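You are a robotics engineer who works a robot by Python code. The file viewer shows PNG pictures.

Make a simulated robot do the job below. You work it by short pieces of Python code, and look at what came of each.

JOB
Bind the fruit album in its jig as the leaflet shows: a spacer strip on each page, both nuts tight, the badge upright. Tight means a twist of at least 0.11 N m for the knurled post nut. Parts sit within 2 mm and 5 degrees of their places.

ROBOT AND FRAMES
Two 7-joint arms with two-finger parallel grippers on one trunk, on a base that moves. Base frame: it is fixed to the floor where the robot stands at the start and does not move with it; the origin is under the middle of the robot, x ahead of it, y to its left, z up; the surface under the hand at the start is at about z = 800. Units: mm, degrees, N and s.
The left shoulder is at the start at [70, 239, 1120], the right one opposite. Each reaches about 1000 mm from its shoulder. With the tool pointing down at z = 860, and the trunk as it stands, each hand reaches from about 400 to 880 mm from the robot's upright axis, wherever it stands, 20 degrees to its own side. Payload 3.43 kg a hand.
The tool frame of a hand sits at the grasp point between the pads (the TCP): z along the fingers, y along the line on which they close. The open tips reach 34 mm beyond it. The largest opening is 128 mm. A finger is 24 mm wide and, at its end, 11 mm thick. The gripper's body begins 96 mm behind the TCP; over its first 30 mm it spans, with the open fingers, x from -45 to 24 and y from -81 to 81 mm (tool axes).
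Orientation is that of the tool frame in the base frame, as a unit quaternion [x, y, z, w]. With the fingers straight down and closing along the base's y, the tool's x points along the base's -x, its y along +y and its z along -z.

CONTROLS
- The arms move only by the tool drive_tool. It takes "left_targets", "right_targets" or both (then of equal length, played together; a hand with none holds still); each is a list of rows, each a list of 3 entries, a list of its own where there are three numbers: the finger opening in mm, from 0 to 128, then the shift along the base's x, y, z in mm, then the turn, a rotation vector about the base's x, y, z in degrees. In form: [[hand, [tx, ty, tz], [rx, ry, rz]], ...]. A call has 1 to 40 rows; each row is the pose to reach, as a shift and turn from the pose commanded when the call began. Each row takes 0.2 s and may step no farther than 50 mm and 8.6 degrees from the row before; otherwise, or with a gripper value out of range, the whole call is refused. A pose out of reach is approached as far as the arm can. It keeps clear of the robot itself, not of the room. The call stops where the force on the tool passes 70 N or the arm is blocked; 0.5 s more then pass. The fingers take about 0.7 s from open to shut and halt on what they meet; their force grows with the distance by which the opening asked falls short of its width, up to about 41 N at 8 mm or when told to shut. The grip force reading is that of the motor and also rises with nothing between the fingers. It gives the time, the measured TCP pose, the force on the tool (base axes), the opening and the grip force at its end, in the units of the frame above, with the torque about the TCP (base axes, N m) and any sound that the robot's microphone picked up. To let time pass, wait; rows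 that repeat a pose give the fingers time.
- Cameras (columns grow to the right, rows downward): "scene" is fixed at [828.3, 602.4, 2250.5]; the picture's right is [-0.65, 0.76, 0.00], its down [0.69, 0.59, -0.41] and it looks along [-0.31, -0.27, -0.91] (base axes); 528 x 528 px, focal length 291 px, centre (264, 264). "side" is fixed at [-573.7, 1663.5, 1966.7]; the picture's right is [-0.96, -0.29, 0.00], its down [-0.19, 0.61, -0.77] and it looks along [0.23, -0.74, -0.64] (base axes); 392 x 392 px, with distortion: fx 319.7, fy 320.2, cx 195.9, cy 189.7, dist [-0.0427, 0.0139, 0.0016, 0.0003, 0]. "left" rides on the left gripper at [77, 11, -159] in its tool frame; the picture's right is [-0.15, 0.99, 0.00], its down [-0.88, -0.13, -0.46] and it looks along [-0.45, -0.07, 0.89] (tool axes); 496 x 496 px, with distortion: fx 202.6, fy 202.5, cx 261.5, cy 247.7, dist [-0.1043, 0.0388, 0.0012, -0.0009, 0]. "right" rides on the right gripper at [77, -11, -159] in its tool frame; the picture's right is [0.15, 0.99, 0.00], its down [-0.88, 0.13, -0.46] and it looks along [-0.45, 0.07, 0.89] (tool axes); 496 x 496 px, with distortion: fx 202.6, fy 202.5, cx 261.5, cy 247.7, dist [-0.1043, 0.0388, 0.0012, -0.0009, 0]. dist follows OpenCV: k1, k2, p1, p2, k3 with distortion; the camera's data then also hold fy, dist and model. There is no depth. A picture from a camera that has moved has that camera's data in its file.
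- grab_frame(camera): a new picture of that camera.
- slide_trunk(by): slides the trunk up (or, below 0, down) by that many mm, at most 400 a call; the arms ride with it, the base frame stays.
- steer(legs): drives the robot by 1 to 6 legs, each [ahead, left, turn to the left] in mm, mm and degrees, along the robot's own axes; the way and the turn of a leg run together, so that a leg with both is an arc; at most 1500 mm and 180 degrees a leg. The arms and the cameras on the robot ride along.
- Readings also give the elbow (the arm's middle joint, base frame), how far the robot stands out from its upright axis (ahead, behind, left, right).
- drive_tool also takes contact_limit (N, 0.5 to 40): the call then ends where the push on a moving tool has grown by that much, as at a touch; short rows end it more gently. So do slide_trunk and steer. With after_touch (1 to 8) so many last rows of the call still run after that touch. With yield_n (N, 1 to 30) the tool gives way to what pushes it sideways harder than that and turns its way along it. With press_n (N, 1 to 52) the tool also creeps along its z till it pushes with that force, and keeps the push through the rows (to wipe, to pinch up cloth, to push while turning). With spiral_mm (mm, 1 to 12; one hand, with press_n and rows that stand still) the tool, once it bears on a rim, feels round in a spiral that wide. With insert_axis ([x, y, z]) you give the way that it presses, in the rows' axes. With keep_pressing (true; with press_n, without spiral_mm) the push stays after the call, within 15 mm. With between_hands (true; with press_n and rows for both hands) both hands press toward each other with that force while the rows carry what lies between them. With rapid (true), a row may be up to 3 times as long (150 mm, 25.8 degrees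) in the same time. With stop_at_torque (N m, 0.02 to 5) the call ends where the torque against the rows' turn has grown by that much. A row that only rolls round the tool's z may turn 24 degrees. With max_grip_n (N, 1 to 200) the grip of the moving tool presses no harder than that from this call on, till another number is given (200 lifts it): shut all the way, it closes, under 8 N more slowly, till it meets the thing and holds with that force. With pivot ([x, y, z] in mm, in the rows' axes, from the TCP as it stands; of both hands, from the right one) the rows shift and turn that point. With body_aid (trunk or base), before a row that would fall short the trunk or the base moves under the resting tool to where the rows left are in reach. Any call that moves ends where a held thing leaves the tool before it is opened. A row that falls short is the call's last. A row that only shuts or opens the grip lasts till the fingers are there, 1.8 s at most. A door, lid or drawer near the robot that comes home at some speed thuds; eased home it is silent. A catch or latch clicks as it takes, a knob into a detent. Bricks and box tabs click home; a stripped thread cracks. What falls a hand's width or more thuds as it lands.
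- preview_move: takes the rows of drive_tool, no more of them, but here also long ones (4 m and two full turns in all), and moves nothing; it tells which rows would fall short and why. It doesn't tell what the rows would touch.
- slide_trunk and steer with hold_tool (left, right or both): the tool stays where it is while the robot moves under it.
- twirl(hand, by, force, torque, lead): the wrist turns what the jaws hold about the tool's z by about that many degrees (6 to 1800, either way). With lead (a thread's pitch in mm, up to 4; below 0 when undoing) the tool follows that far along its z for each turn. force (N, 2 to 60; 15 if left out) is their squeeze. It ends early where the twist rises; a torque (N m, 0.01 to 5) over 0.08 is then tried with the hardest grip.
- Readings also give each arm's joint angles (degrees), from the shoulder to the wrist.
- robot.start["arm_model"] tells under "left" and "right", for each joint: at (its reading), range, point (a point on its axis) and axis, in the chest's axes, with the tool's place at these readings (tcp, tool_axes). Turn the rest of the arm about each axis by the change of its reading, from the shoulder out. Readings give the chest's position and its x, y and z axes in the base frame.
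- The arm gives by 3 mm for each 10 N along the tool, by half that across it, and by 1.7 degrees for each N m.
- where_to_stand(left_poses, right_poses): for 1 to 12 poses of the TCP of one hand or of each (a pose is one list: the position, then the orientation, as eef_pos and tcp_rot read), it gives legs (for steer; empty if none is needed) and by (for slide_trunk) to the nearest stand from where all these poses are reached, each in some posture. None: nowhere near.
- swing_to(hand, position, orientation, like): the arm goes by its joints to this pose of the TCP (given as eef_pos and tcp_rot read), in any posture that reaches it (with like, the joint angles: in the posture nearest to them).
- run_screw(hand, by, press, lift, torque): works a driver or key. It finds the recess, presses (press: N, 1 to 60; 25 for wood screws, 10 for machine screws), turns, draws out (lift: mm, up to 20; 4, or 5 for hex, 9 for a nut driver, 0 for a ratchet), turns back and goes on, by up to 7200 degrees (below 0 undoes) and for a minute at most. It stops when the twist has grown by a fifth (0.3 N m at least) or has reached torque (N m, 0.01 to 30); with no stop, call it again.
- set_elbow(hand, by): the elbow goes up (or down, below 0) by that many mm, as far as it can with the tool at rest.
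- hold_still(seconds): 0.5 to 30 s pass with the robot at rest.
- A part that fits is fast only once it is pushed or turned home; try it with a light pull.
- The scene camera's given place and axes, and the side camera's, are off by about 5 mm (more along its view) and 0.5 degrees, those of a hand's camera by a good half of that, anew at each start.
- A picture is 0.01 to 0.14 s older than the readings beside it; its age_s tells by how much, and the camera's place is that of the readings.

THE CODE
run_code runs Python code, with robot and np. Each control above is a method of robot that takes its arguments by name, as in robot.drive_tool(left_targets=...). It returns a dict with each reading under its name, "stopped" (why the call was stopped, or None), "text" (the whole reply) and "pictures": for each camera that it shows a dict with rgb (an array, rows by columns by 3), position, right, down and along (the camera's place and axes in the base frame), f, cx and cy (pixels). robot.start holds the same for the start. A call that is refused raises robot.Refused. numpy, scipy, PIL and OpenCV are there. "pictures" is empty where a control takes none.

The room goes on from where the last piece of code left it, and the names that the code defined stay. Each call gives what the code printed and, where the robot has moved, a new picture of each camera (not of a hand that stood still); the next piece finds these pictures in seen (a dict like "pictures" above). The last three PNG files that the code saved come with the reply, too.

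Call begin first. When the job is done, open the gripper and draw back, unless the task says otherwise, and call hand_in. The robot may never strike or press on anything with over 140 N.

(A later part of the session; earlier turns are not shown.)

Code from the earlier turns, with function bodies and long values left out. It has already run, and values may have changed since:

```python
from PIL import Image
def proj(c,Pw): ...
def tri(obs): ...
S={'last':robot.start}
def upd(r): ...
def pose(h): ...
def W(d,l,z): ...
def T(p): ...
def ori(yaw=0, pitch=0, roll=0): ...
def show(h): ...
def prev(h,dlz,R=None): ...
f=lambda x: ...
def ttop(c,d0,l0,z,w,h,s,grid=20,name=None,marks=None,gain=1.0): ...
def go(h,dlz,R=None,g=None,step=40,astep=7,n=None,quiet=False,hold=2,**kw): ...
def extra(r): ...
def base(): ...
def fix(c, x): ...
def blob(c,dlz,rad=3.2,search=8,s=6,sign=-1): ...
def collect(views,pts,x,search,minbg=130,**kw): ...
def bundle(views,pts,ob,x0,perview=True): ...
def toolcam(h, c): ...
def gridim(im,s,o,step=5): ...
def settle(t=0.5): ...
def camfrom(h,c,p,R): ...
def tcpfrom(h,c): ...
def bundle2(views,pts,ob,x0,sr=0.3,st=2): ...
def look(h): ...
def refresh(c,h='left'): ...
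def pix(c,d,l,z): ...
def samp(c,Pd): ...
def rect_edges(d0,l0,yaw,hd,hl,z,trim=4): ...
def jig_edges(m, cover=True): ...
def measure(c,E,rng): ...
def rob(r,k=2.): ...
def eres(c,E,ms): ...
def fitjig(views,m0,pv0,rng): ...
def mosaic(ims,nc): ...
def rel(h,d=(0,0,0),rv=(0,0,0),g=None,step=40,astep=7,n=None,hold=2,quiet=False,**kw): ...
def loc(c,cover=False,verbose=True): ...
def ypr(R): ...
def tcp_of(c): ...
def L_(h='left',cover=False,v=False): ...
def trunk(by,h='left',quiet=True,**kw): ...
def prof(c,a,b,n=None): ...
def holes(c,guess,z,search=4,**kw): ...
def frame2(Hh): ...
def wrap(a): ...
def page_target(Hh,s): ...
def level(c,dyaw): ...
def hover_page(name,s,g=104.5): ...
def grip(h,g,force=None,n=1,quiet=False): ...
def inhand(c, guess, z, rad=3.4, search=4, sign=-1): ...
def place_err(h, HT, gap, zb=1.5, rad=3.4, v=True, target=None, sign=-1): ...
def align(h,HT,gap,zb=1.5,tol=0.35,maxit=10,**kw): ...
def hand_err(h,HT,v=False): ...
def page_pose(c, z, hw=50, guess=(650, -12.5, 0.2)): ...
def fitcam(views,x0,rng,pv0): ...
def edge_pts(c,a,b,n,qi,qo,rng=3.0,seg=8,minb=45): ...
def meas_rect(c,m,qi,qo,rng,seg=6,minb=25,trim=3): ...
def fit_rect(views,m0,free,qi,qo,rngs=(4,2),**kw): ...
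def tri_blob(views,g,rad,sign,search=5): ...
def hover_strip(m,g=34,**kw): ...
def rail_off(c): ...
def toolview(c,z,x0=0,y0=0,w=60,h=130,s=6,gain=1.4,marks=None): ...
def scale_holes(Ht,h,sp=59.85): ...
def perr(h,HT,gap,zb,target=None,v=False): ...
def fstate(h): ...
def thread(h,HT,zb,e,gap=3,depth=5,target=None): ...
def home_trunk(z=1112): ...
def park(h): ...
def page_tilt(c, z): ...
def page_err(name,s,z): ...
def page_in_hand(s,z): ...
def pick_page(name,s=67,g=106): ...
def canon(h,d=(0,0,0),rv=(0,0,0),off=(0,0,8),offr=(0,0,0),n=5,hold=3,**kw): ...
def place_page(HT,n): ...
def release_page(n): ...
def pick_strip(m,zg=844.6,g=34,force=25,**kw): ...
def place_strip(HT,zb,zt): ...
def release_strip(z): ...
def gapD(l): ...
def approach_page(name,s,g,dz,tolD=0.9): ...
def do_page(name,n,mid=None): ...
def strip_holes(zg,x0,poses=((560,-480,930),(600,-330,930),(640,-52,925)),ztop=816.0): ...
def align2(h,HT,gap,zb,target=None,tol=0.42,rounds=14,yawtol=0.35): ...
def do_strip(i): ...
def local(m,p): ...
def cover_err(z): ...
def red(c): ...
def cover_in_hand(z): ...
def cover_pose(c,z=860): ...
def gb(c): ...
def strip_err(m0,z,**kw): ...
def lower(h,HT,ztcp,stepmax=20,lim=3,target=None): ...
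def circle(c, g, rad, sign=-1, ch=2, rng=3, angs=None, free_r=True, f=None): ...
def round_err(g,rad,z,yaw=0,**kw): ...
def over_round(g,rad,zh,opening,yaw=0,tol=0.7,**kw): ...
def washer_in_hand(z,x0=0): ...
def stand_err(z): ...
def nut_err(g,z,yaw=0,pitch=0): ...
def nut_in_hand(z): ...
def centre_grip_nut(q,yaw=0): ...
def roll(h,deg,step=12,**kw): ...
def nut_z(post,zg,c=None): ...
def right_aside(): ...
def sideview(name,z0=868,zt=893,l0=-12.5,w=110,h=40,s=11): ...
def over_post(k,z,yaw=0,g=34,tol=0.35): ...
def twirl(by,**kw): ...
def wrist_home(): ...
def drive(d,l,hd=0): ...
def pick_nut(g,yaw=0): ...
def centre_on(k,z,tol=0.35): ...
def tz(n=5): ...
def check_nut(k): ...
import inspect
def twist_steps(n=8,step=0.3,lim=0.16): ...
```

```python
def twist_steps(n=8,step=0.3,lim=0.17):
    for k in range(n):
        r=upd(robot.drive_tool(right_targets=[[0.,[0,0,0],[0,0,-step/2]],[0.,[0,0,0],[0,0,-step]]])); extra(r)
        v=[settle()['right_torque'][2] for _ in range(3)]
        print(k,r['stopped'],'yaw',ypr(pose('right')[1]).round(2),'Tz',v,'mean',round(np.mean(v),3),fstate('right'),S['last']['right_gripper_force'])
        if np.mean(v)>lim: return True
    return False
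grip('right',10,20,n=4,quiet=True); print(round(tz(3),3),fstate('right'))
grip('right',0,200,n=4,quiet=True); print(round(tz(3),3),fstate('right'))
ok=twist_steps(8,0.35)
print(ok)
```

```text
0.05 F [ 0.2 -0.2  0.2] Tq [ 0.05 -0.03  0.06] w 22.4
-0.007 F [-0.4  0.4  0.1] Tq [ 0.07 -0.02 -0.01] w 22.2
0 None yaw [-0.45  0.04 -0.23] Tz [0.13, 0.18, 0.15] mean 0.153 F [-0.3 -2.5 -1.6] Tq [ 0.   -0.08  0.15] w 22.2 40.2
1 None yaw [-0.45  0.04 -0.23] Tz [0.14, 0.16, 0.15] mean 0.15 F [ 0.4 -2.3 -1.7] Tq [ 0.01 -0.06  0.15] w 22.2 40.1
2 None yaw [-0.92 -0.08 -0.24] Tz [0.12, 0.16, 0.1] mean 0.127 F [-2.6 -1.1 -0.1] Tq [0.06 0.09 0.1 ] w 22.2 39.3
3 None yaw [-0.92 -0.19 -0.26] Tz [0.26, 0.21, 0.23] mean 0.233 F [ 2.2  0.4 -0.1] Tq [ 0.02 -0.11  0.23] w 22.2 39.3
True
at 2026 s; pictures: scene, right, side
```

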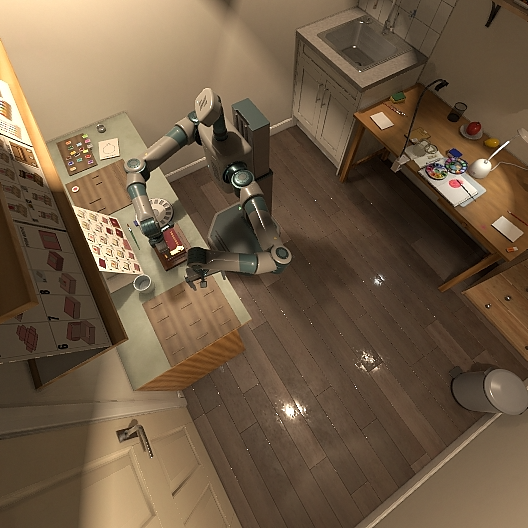

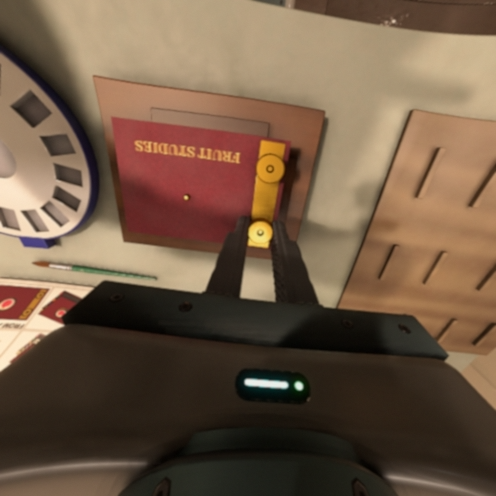

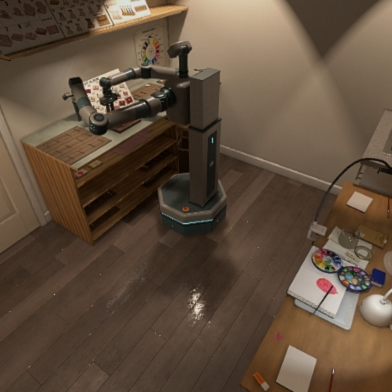

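```python
r=upd(robot.drive_tool(right_targets=[[0.,[0,0,0],[0,0,0.2]],[0.,[0,0,0],[0,0,0.4]]])); print(tz(3))
grip('right',34,n=3); 
trunk(35,'right',quiet=False)
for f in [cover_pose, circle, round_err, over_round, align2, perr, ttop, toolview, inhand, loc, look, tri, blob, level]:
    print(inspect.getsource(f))
```

```text
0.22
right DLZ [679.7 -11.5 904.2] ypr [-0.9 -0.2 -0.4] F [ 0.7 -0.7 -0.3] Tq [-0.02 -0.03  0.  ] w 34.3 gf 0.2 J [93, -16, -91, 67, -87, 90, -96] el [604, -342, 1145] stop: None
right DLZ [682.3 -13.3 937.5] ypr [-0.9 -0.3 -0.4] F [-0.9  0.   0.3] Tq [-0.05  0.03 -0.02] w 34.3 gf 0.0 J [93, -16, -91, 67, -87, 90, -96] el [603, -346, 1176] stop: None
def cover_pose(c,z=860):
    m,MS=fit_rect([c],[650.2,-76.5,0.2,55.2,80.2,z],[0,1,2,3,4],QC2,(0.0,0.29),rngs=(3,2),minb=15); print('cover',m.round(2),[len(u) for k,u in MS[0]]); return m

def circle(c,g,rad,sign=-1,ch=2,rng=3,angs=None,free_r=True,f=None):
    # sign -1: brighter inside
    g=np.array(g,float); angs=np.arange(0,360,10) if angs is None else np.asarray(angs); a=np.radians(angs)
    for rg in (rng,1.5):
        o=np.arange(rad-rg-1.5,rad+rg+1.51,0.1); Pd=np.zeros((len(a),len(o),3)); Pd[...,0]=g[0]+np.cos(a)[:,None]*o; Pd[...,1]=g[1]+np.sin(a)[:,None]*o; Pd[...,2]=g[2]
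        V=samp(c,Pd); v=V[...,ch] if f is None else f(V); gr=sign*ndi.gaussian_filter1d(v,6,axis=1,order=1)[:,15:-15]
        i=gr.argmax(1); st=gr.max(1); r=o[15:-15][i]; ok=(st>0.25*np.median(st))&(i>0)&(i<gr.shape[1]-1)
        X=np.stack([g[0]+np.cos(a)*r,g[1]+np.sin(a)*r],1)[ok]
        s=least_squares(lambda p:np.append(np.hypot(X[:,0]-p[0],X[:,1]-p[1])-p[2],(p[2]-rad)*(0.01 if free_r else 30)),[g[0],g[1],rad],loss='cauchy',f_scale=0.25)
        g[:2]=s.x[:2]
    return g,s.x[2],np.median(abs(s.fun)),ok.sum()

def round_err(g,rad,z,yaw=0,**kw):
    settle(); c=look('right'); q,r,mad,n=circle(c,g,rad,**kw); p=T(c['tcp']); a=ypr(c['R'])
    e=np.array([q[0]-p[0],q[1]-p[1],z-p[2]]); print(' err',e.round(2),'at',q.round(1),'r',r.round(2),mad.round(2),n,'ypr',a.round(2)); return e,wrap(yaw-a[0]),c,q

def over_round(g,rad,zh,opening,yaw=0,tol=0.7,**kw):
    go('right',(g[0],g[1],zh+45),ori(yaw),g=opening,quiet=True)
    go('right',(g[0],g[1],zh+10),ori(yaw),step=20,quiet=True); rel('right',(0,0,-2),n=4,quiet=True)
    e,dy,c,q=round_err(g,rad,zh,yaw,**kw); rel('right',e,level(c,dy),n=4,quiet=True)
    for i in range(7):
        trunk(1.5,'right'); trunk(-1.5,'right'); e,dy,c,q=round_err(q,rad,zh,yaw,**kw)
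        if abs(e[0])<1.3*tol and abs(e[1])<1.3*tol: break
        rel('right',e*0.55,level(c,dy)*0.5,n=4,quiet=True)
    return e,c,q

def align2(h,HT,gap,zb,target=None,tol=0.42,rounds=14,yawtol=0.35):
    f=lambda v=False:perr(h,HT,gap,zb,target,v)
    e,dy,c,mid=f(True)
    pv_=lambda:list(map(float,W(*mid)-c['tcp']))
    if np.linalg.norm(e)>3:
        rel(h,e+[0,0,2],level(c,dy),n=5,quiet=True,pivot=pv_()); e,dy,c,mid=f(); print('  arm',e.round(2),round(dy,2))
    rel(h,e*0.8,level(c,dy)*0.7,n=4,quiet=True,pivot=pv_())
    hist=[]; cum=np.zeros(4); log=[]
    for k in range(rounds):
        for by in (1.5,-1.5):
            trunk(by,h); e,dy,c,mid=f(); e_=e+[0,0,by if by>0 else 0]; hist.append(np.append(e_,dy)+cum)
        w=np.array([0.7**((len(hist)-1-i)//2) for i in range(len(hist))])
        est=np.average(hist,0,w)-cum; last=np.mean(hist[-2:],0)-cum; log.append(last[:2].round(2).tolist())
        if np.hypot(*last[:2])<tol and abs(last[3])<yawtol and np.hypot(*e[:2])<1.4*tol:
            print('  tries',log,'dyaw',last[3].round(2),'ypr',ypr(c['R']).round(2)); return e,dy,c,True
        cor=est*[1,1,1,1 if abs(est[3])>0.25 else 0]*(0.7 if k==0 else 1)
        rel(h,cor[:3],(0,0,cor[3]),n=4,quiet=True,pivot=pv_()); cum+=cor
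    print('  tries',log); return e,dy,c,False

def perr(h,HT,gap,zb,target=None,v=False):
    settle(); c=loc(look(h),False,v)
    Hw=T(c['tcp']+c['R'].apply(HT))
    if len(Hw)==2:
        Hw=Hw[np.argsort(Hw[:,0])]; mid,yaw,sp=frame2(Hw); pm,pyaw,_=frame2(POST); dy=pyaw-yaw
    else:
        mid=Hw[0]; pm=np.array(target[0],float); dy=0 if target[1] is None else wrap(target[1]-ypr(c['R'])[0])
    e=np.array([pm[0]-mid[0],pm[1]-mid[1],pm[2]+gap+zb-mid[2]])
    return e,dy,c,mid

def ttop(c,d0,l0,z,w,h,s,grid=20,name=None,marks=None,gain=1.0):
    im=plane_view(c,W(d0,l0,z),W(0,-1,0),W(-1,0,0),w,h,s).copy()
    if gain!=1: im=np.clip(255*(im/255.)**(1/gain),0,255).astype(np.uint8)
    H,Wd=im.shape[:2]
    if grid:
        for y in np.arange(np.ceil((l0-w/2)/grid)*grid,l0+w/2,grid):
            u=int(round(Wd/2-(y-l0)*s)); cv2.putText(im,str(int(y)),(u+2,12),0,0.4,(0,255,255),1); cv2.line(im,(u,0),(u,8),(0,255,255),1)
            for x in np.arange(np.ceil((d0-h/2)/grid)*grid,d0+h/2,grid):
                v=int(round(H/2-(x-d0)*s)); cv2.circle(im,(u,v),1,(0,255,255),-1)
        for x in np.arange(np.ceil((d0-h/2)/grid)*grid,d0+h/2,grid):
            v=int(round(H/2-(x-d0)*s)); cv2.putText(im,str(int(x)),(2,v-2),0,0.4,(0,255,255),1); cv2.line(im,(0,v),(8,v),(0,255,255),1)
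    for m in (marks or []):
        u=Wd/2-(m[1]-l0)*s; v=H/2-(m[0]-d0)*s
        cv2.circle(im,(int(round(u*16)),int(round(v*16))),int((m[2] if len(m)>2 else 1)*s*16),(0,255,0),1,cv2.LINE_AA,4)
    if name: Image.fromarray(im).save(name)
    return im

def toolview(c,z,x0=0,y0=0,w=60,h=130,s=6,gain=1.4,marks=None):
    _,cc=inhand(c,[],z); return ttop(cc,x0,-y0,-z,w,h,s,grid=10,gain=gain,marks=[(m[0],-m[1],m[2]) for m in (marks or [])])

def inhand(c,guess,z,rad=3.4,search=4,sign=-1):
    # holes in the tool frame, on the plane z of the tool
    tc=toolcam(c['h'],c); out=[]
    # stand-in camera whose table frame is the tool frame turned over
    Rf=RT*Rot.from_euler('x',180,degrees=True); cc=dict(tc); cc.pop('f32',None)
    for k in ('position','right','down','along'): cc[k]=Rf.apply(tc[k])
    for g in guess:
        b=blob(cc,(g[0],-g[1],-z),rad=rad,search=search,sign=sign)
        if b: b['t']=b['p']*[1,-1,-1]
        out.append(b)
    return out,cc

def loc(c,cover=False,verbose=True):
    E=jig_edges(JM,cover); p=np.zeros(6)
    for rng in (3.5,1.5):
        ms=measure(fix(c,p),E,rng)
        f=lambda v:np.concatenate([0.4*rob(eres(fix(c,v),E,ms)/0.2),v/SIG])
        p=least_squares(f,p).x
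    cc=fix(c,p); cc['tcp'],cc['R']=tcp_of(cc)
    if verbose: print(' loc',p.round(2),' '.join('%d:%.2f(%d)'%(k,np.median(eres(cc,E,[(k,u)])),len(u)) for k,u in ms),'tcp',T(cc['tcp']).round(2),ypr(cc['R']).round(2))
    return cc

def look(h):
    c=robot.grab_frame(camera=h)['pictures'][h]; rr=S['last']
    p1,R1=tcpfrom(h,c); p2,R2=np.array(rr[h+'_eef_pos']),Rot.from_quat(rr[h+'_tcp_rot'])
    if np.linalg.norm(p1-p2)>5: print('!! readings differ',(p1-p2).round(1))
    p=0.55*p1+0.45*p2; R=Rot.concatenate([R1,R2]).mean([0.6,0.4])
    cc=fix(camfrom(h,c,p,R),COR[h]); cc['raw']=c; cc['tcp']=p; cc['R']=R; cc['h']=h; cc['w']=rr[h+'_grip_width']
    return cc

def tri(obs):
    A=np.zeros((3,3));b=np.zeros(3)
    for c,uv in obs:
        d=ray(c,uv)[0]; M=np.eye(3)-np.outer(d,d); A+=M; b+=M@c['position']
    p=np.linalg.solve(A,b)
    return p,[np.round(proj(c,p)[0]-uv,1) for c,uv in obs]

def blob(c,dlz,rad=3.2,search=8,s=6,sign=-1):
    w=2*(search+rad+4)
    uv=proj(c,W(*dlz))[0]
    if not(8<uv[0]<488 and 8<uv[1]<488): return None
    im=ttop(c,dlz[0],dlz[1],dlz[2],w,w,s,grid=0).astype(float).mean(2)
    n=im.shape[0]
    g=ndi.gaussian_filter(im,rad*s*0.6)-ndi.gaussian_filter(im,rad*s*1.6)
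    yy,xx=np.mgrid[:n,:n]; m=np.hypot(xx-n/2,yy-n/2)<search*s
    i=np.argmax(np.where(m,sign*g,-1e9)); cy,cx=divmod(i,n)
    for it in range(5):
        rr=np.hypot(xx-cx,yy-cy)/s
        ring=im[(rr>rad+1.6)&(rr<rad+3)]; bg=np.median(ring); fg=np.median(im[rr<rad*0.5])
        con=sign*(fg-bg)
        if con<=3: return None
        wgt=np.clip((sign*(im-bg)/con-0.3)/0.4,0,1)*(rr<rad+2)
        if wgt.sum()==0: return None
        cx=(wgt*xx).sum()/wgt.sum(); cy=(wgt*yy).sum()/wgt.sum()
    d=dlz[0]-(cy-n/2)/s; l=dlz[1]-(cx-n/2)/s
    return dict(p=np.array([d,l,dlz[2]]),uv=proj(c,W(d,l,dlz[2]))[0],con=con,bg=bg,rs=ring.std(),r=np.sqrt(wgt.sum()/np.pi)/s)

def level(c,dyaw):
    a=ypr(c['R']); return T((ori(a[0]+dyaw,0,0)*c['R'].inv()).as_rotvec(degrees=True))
at 2030 s; pictures: scene, right, left, side
```

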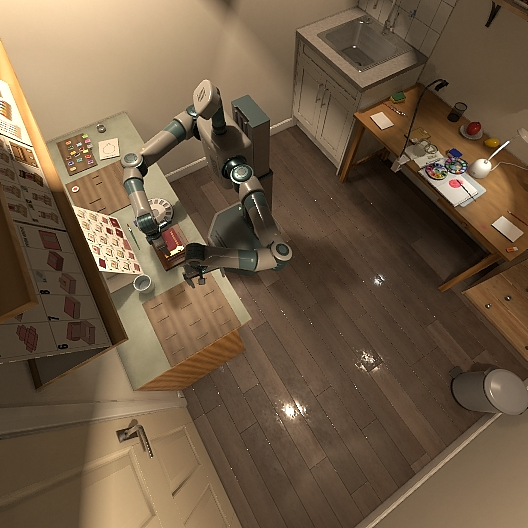

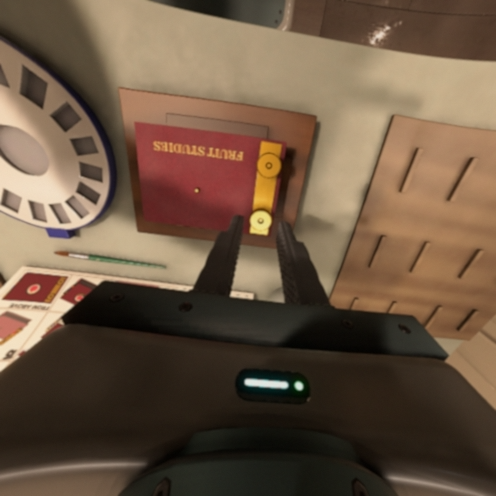

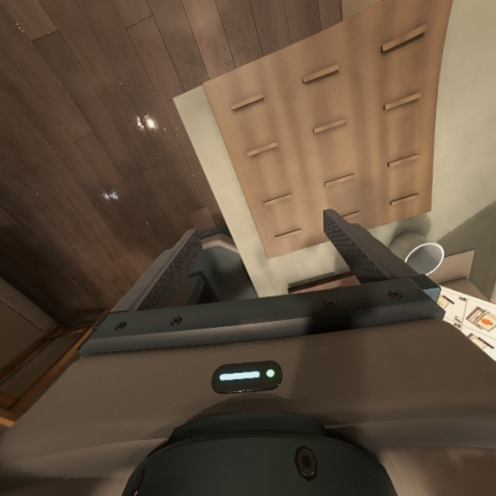

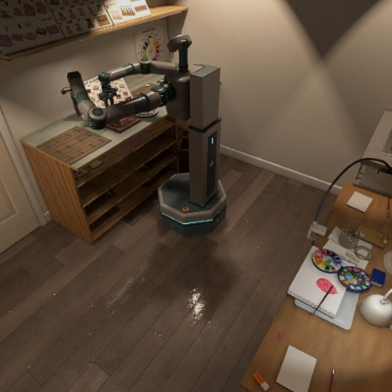

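```python
SV=[]
def sv():
    settle(); c=loc(look('right'),False,True); SV.append(c); return c
c=sv(); cover_pose(c,861.3)
for p in [(735,-80,935),(735,-80,912),(658.5,-88.7,912),(700,-140,912),(700,-75,912)]:
    go('right',p,ori(0),g=50,quiet=True); rel('right',(0,0,-1.5),n=3,quiet=True); c=sv()
ims=[ttop(c,658.5,-88.7,865,30,30,10,grid=5,gain=1.2) for c in SV]
Image.fromarray(np.vstack([np.hstack(ims[:3]),np.hstack(ims[3:6])])).save('stud.png')
ttop(SV[2],650,-70,861.3,190,140,5,name='cov.png',gain=1.2);
```

```text
loc [ 0.01  0.01 -0.02  0.15 -0.46 -0.16] 0:-0.00(22) 1:-0.07(27) 2:0.04(18) 3:0.00(21) tcp [680.69 -13.02 938.94] [-0.92 -0.17 -0.29]
cover [650.12 -76.38  -0.05  54.76  80.71 861.3 ] [18, 21, 6, 17]
 loc [ 0.03  0.02  0.03  0.65 -0.17 -0.7 ] 0:0.01(27) 1:-0.02(27) 2:-0.08(21) 3:0.02(21) tcp [734.32 -80.15 933.27] [-0.44 -0.09  0.07]
 loc [ 0.01  0.01 -0.    0.42 -0.27  0.17] 0:-0.03(23) 1:-0.01(25) 2:0.01(21) 3:0.07(20) tcp [734.81 -80.66 911.39] [0.03 0.12 0.42]
 loc [ 0.03  0.04  0.    0.78 -0.56 -0.01] 0:0.09(13) 1:0.04(27) 2:-0.06(21) 3:-0.01(21) tcp [658.12 -88.82 910.91] [ 0.01 -0.08 -0.08]
 loc [-0.02  0.03  0.04  0.75  0.57 -0.69] 0:-0.13(20) 1:-0.06(27) 2:0.03(21) 3:0.05(19) tcp [ 699.7  -140.16  912.01] [ 0.01 -0.07 -0.04]
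 loc [ 0.02  0.02 -0.    0.53 -0.54  0.05] 0:0.05(16) 1:-0.04(27) 2:-0.03(21) 3:0.06(21) tcp [699.05 -74.18 911.76] [0.01 0.1  0.36]
at 2044 s; pictures: scene, right, side, stud.png, cov.png
```

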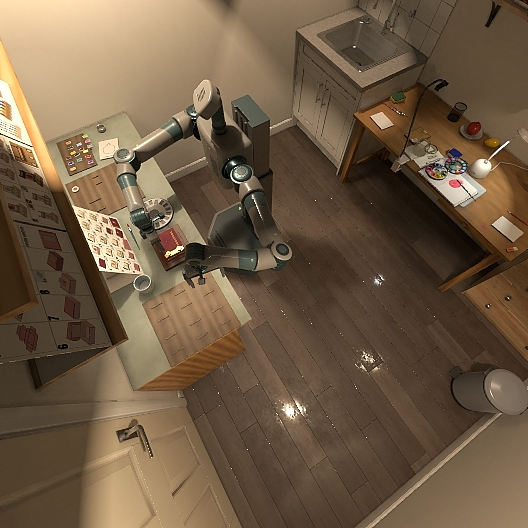

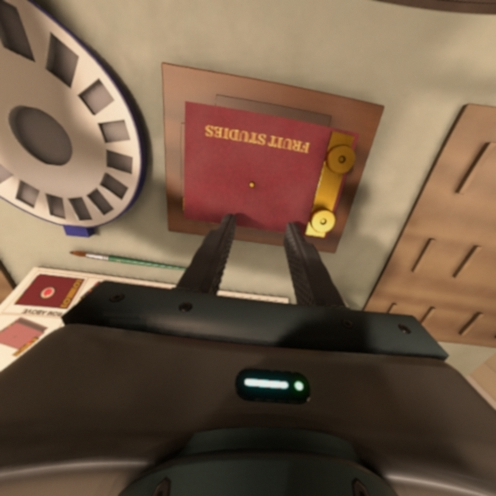

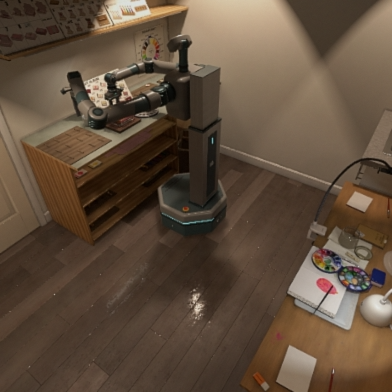

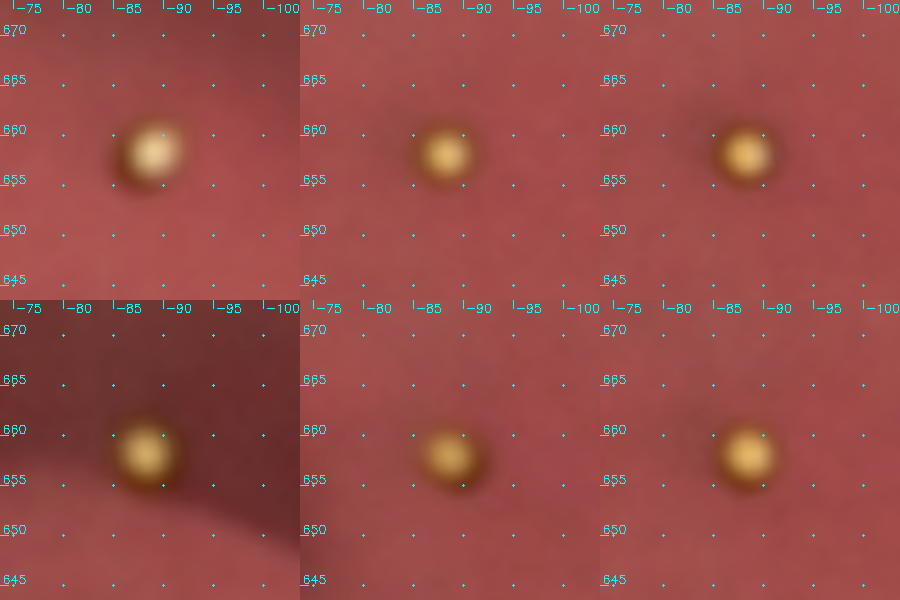

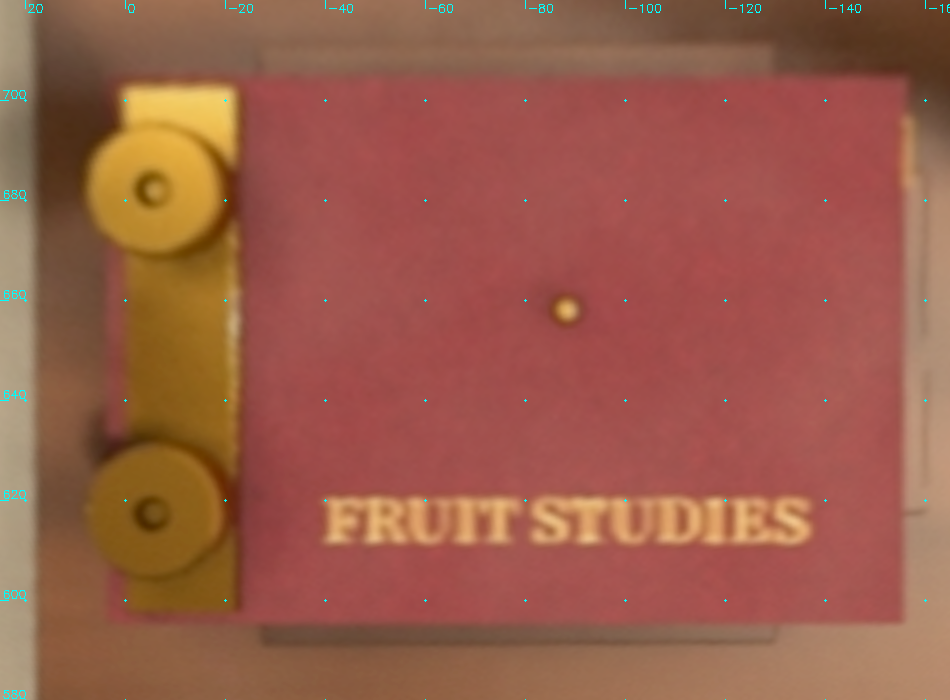

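```python
obs=[]
for c in SV:
    b=blob(c,(658,-88.4,865),rad=2.2,search=3,s=10,sign=1); print(b['p'].round(2),b['r'].round(2)); obs.append((c,b['uv']))
p,res=tri(obs); STUD=T(p); print(STUD.round(2),res)
for c in SV[1:]: cover_pose(c,861.3)
go('right',(700,-300,985),ori(0),quiet=True); home_trunk(); show('right'); show('left'); print(base())
```

```text
[658.36 -89.29 865.  ] 1.86
[658.06 -88.46 865.  ] 1.58
[658.05 -88.53 865.  ] 1.61
[658.28 -88.23 865.  ] 1.9
[658.1  -88.55 865.  ] 1.58
[658.12 -88.73 865.  ] 1.72
[657.98 -88.64 866.1 ] [array([ 0.3, -0.1]), array([-0.2, -0.1]), array([-0.1, -0.1]), array([-0.3,  0.1]), array([0.2, 0.1]), array([0.1, 0.1])]
cover [650.07 -75.23   0.07  54.75  80.36 861.3 ] [21, 22, 7, 17]
cover [650.18 -75.84  -0.02  54.63  79.85 861.3 ] [21, 22, 8, 17]
cover [648.67 -75.88  -0.21  55.78  80.08 861.3 ] [12, 25, 3, 16]
cover [649.72 -76.41  -0.13  54.86  80.3  861.3 ] [18, 24, 5, 17]
cover [649.87 -75.68  -0.02  54.72  80.   861.3 ] [16, 22, 8, 17]
right DLZ [ 699.6 -304.5  939.2] ypr [0.  0.2 0. ] F [0.3 0.2 0.1] Tq [-0.01 -0.    0.01] w 50.3 gf 0.0 J [96, 23, -88, 103, -84, 92, -100] el [604, -630, 1160] stop: None
left DLZ [ 575.7  294.8 1013.3] ypr [-100.     0.    -0.2] F [0.4 0.2 0.1] Tq [ 0.01 -0.03  0.  ] w 127.9 gf 0.0 J [83, 83, -60, 110, -83, 112, 108] el [281, 409, 1124] stop: None
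[ 130.51054463 -246.98598693   -0.1       ]
at 2047 s; pictures: scene, right, left, side
```

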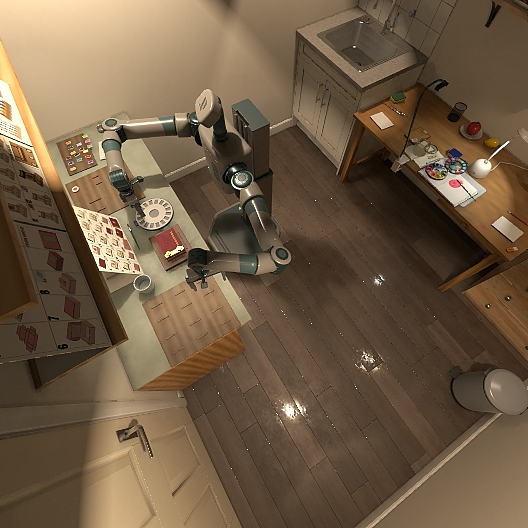

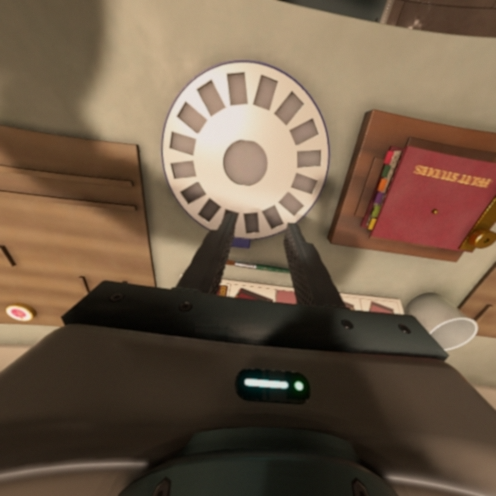

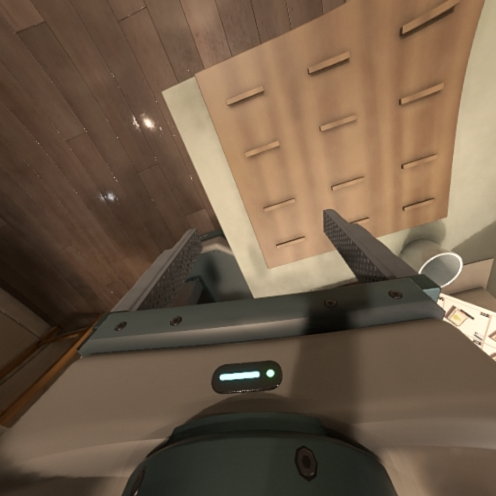

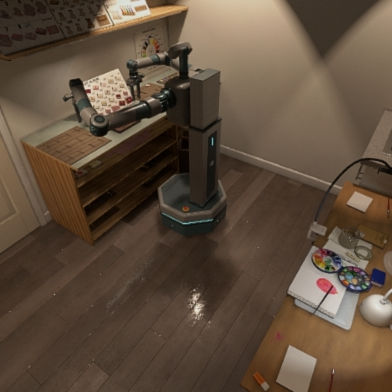

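```python
go('right',(700,-420,985),ori(0),quiet=True)
drive(130,-420,20); show('right'); show('left')
```

```text
base [ 128.8 -426.3   19.8] None
right DLZ [ 720.5 -392.2  984.6] ypr [19.9 -0.  -0.3] F [ 0.4 -0.4  0. ] Tq [-0.01 -0.    0.  ] w 50.3 gf 0.1 J [99, 37, -85, 108, -80, 98, -108] el [692, -728, 1174] stop: None
left DLZ [ 364.9  238.7 1013.6] ypr [-80.2  -0.1  -0.1] F [-0.1 -0.3  0. ] Tq [ 0.01  0.01 -0.01] w 127.9 gf 0.1 J [83, 83, -60, 109, -83, 112, 108] el [48, 247, 1121] stop: None
at 2051 s; pictures: scene, right, left, side
```

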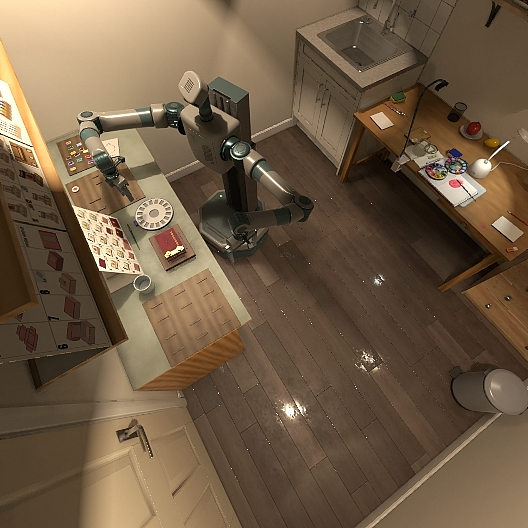

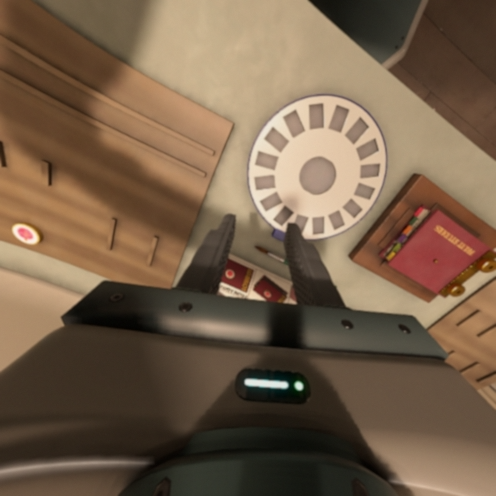

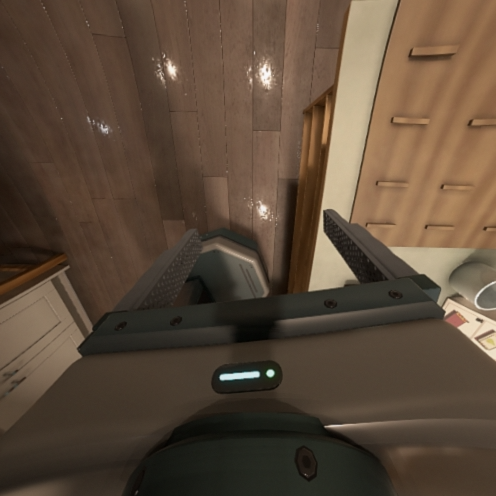

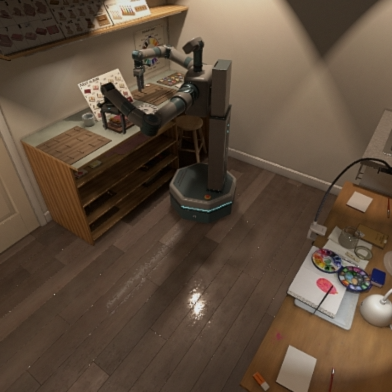

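```python
go('right',(780,-720,970),ori(0),g=60)
prev('right',(984,-754,845),ori(0))
go('right',(984,-754,930),ori(0))
rel('right',(0,0,-2),n=3,quiet=True); settle(); c=look('right'); BV=[c]
ttop(c,984,-754,815.5,110,90,8,grid=10,name='badge.png',gain=1.0);
```

```text
right DLZ [ 781.6 -718.6  970.4] ypr [-0.2 -0.   0.2] F [-0.6  0.5  1.2] Tq [-0.03  0.02  0.  ] w 60.1 gf 0.1 J [95, 75, -82, 106, -85, 102, -128] el [550, -960, 1134] stop: None
every row is in reach
right DLZ [ 979.7 -757.4  930.1] ypr [-0.1 -0.   0.2] F [-0.1 -0.8 -0.5] Tq [-0.03 -0.01  0.  ] w 60.1 gf 0.1 J [93, 54, -86, 54, -92, 96, -160] el [651, -840, 1133] stop: None
at 2058 s; pictures: scene, right, side, badge.png
```

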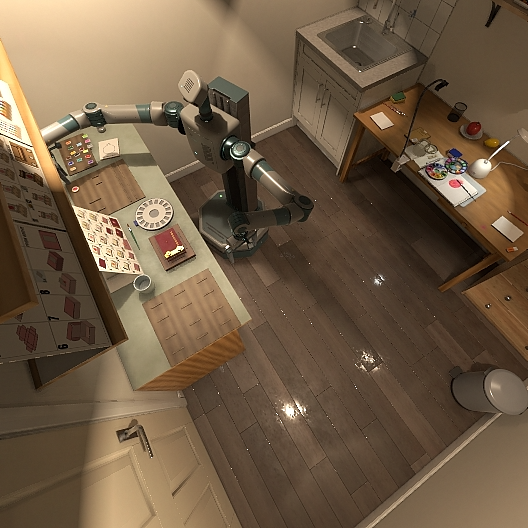

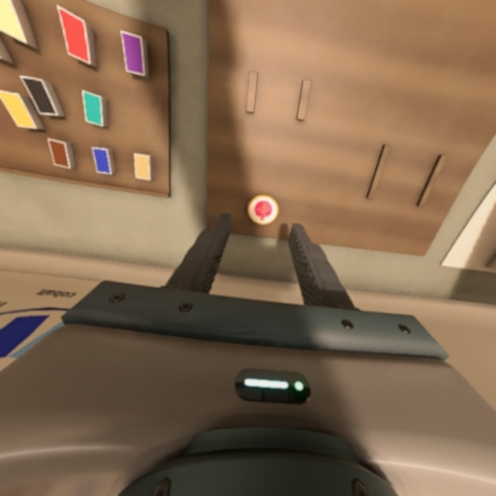

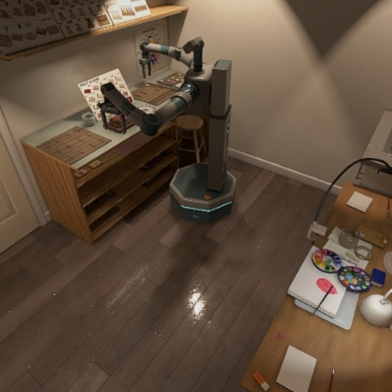

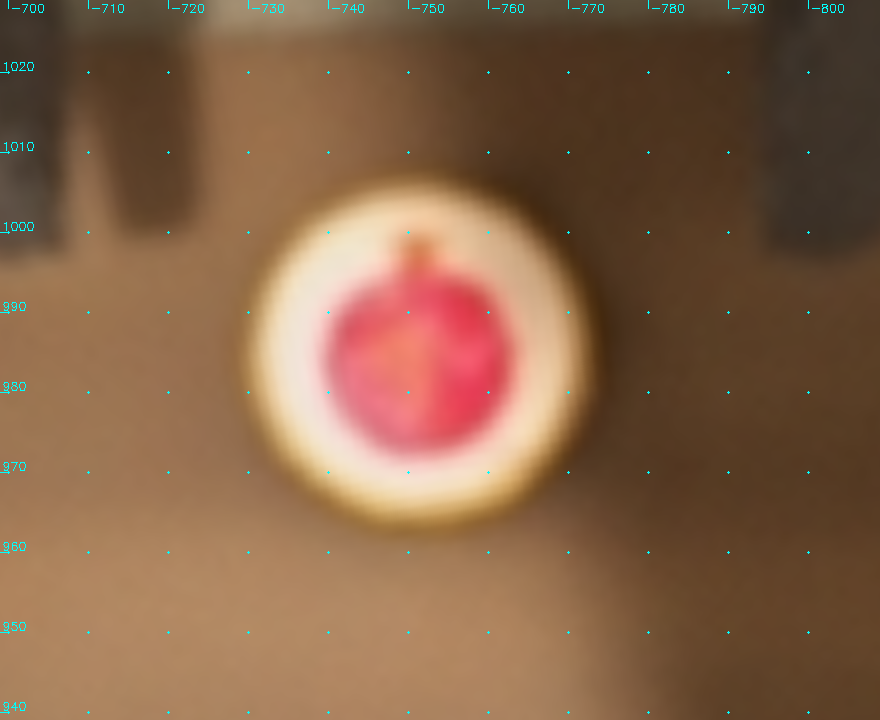

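```python
print(robot.start['arm_model']['right'][6] if isinstance(robot.start['arm_model']['right'],list) else robot.start['arm_model']['right'])
for p in [(984,-690,880),(1005,-751,866),(985,-751,864)]:
    go('right',p,ori(0),g=64,step=20); rel('right',(0,0,-2),n=3,quiet=True); settle(); BV.append(look('right'))
ims=[ttop(c,985,-751,815.5,60,60,8,grid=10) for c in BV]
Image.fromarray(np.vstack([np.hstack(ims[:2]),np.hstack(ims[2:4])])).save('badge.png')
```

```text
{'at': [106.03, 64.17, -65.62, 127.0, -58.8, 115.15, -108.52], 'range': [[-66.0, 170.0], [-23.0, 147.0], [-147.0, 147.0], [2.0, 144.0], [-164.0, 164.0], [-115.0, 115.0], [-172.0, 172.0]], 'point': [[65.8, -161.7, 0.8], [65.8, -237.9, 0.9], [119.6, -353.5, 16.8], [266.9, -610.4, 74.1], [321.7, -533.6, 135.4], [386.8, -336.9, 232.7], [387.2, -337.0, 177.7]], 'axis': [[0.0, -1.0, 0.0014], [0.2797, -0.0013, -0.9601], [0.4182, -0.9, 0.1231], [-0.6116, -0.1788, 0.7707], [0.2846, 0.8592, 0.4252], [-0.9482, 0.3175, -0.0067], [0.0065, -0.0019, -1.0]], 'slides': [False, False, False, False, False, False, False], 'tcp': [388.3, -337.3, -3.3], 'tool_axes': [[-1.0, -0.0001, -0.0065], [-0.0001, 1.0, -0.0019], [0.0065, -0.0019, -1.0]]}
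right DLZ [ 983.9 -689.8  881.1] ypr [ 0.4 -0.1 -0.2] F [-0.2 -0.4  0. ] Tq [-0.03  0.01 -0.02] w 64.3 gf 0.0 J [89, 50, -87, 57, -92, 91, -153] el [666, -816, 1112] stop: None
right DLZ [1007.7 -752.4  866.5] ypr [ 0.  -0.2 -0. ] F [ 0.4  0.  -0.5] Tq [0.04 0.01 0.03] w 64.3 gf 0.1 J [88, 48, -87, 43, -92, 90, -166] el [669, -805, 1107] stop: None
right DLZ [ 985.8 -753.9  864.8] ypr [0.  0.3 0.1] F [-0.3 -0.5  0.2] Tq [-0.01 -0.01 -0.02] w 64.3 gf 0.0 J [87, 53, -86, 54, -92, 90, -160] el [653, -839, 1102] stop: None
at 2067 s; pictures: scene, right, side, badge.png
```

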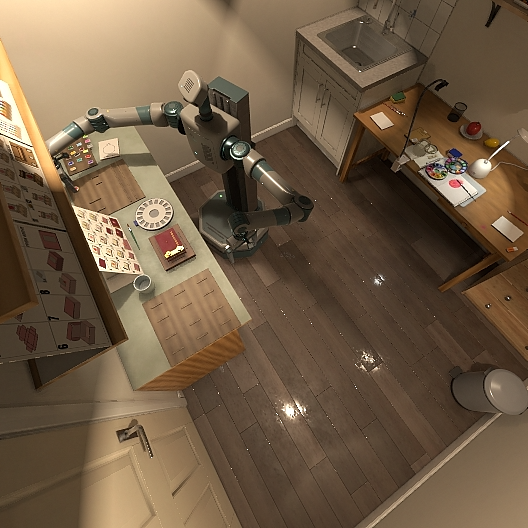

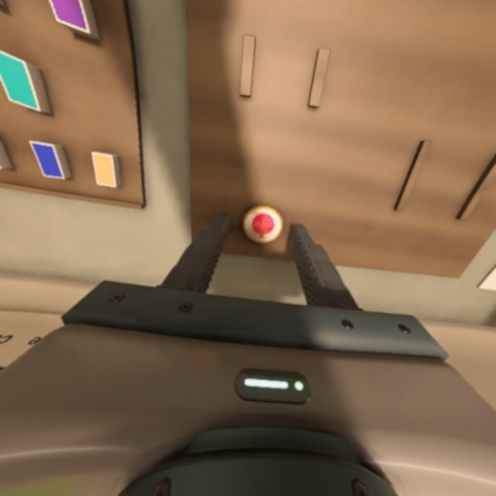

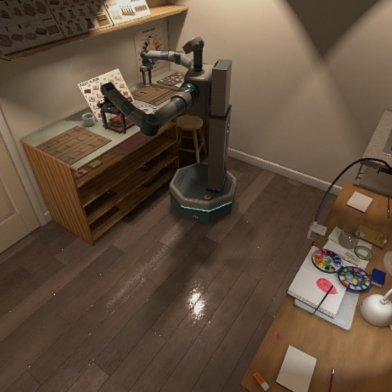

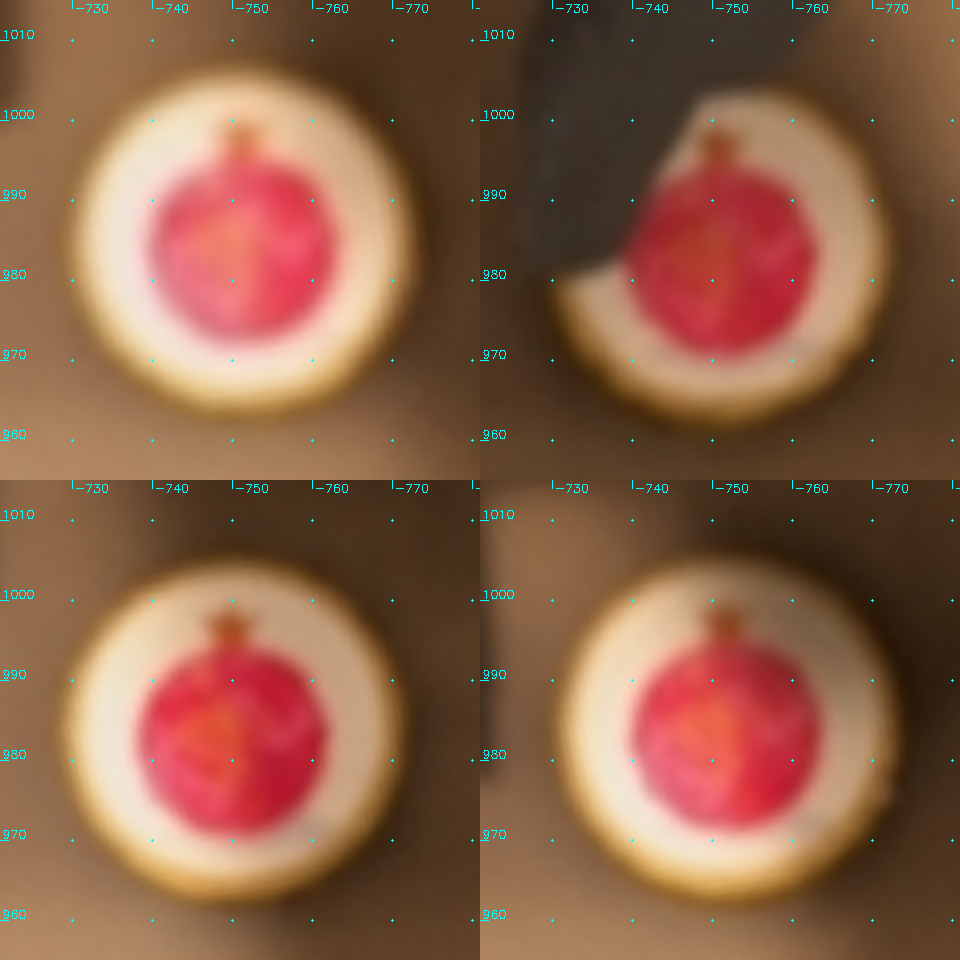

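```python
def badge_fit(c,g,yaw0=0,v=True):
    g=np.array(g,float)
    qf,rf,mf,nf=circle(c,g+[-1.5*np.cos(np.radians(yaw0)),-1.5*np.sin(np.radians(yaw0)),0],11.7,sign=1,ch=1,rng=3,angs=np.arange(30,331,10)+yaw0)
    qw,rw,mw,nw=circle(c,g,19.6,sign=-1,ch=2,rng=2.5)
    # crown: darkness in polar strip about the fruit's centre
    a=np.radians(np.arange(-32,32.1,0.5)+yaw0); out=[]
    for rr in (13.2,14.0,14.8):
        Pd=np.stack([qf[0]+np.cos(a)*rr,qf[1]+np.sin(a)*rr,np.full(len(a),g[2])],1)[None]
        V=samp(c,Pd)[0]; u=V[:,2]/V[:,0]   # blue over red: even under shadows
        n=12; bg=np.interp(np.arange(len(u)),[n/2,len(u)-n/2],[u[:n].mean(),u[-n:].mean()]); d=bg-u; w=np.clip(d-0.35*d.max(),0,None)
        out.append(np.degrees((w*a).sum()/w.sum()))
    if v: print(' fruit',qf.round(2),rf.round(2),mf.round(2),nf,'disc',qw.round(2),rw.round(2),mw.round(2),nw,'crown',np.round(out,1))
    return qw,qf,float(np.mean(out)),rw
obs=[]
for c in BV:
    qw,qf,cr,rw=badge_fit(c,(984.5,-751,815.5)); obs.append((c,proj(c,W(*qf))[0]))
p,res=tri(obs); print(T(p),res)
```

```text
fruit [ 983.73 -751.35  815.5 ] 11.68 0.07 31 disc [ 985.3  -751.35  815.5 ] 19.67 0.16 36 crown [0.7 0.7 0.4]
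 fruit [ 982.42 -751.14  815.5 ] 11.84 0.12 27 disc [ 984.37 -751.04  815.5 ] 19.29 0.13 26 crown [1.3 1.  0.9]
 fruit [ 982.39 -750.05  815.5 ] 11.82 0.1 31 disc [ 984.33 -749.89  815.5 ] 19.16 0.06 36 crown [1.  1.1 1.1]
 fruit [ 983.08 -751.86  815.5 ] 11.86 0.14 31 disc [ 984.89 -751.74  815.5 ] 19.32 0.13 36 crown [0.8 0.9 0.9]
[ 982.8101032  -751.10833827  815.80360472] [array([ 0.3, -0.6]), array([-0.1,  0.4]), array([-1.1,  0.3]), array([ 0.7, -0. ])]
at 2067 s; pictures: none, as the robot has not moved
```

```python
g=np.array([984.7,-751.4,815.7]); zh=854
go('right',(g[0],g[1],zh+4),ori(0),g=58,n=4,quiet=True)
e,dy,c,q=round_err(g,19.4,zh,0,ch=2,rng=2.5); rel('right',e*0.8,level(c,dy),n=4,quiet=True)
for i in range(7):
    trunk(1.5,'right'); trunk(-1.5,'right'); e,dy,c,q=round_err(q,19.4,zh,0,ch=2,rng=2.5)
    if abs(e[0])<0.8 and abs(e[1])<0.6: break
    rel('right',e*0.55,level(c,dy)*0.5,n=4,quiet=True)
trunk(844.3-T(c['tcp'])[2],'right',quiet=False,contact_limit=2.5)
e,dy,c,q=round_err(q,19.4,844.3,0,ch=2,rng=2.5); print(fstate('right'))
Image.fromarray(toolview(c,T(c['tcp'])[2]-815.7,w=100,h=70,s=8,gain=1.1)).save('tv.png')
```

```text
err [-1.18 -0.07 -4.46] at [ 984.3 -750.1  815.7] r 19.2 0.14 36 ypr [-0.02  0.26  0.13]
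 err [ 1.04  0.26 -3.28] at [ 984.7 -749.8  815.7] r 19.33 0.14 36 ypr [-0.04 -0.11 -0.35]
 err [-0.77 -0.06 -0.14] at [ 984.1 -750.3  815.7] r 19.15 0.16 36 ypr [-0.03 -0.03 -0.31]
right DLZ [ 985.8 -749.8  844.7] ypr [-0.1 -0.1 -0.4] F [ 0.1 -0.2  0.6] Tq [0.04 0.   0.  ] w 58.3 gf 0.1 J [87, 53, -88, 53, -91, 88, -160] el [654, -835, 1092] stop: None
 err [ 0.26 -0.1  -1.06] at [ 985.5 -750.3  815.7] r 19.2 0.15 36 ypr [-0.04 -0.   -0.39]
F [ 0.2 -0.1 -0.3] Tq [0.03 0.02 0.04] w 58.3
at 2077 s; pictures: scene, right, left, side, tv.png
```

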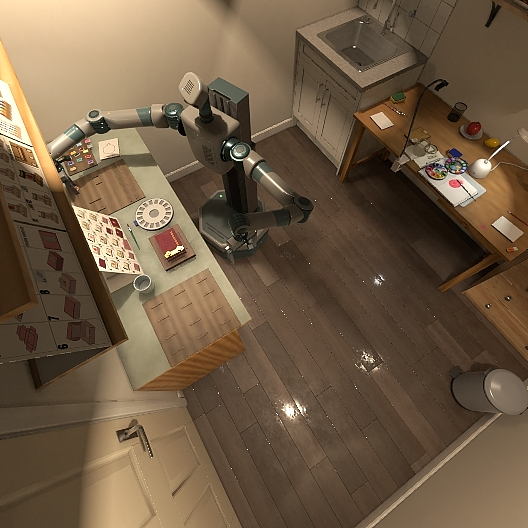

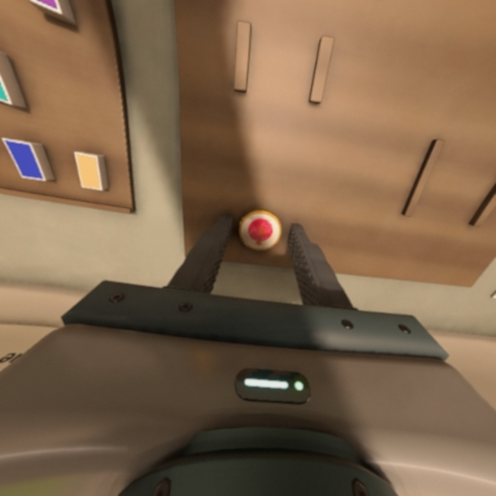

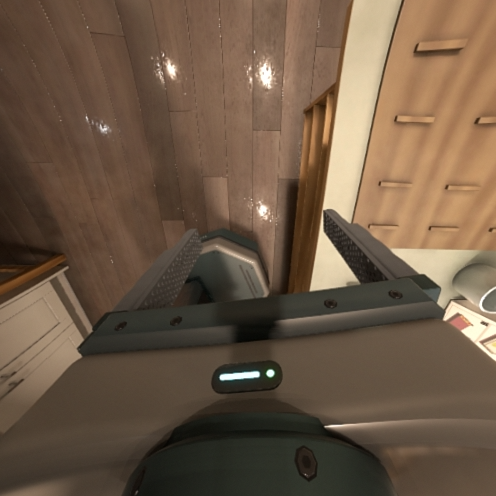

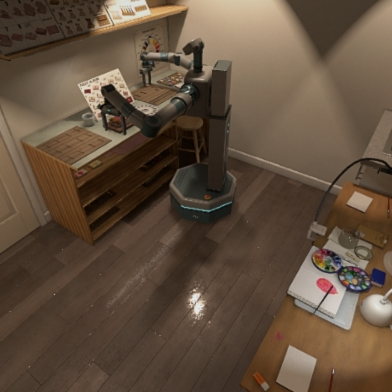

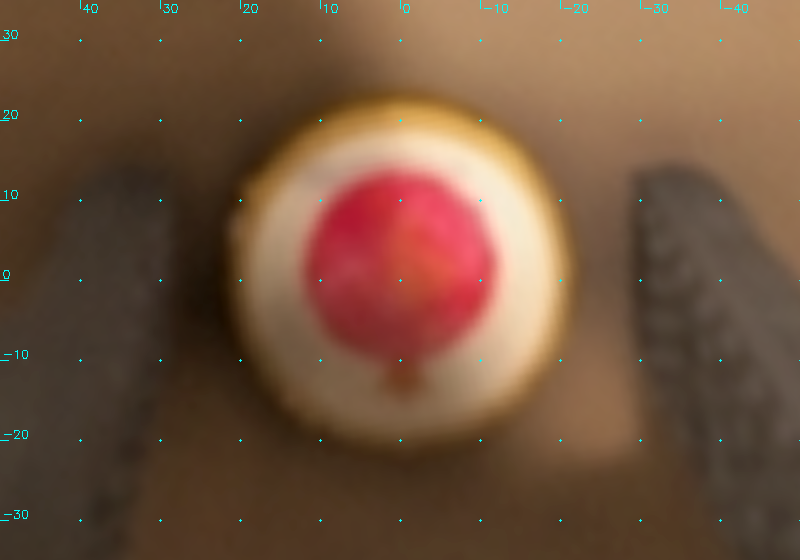

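```python
trunk(-1.0,'right',quiet=False,contact_limit=2.5)
grip('right',48,12,n=3,quiet=True); print(fstate('right'))
grip('right',30,12,n=6); settle(); print(fstate('right'))
c=look('right'); ZG=T(c['tcp'])[2]; print(ZG,T(pose('right')[0]))
badge_fit(c,q)
Image.fromarray(toolview(c,ZG-815.7,w=100,h=70,s=8,gain=1.1)).save('tv.png')
```

```text
right DLZ [ 984.2 -749.   843.7] ypr [-0.1 -0.1 -0.4] F [-1.  -0.3 -0.4] Tq [ 0.    0.   -0.02] w 58.3 gf 0.0 J [87, 53, -88, 53, -91, 88, -160] el [655, -834, 1090] stop: None
F [-0.1  0.2 -0.1] Tq [ 0.01 -0.02  0.  ] w 49.3
right DLZ [ 984.8 -749.2  843.7] ypr [ 0.  -0.5 -0.1] F [-0.3 -0.1 -0.2] Tq [-0.02  0.05  0.  ] w 41.4 gf 11.8 J [87, 53, -88, 53, -91, 89, -160] el [656, -832, 1092] stop: None
F [ 0.1  0.1 -0.2] Tq [-0.01  0.03  0.02] w 41.4
844.4692490289495 [ 984.7818827  -749.24785186  843.7       ]
 fruit [ 982.75 -750.39  815.7 ] 11.94 0.08 31 disc [ 984.48 -749.92  815.7 ] 19.1 0.1 35 crown [1.4 1.6 2.1]
at 2082 s; pictures: scene, right, side, tv.png
```

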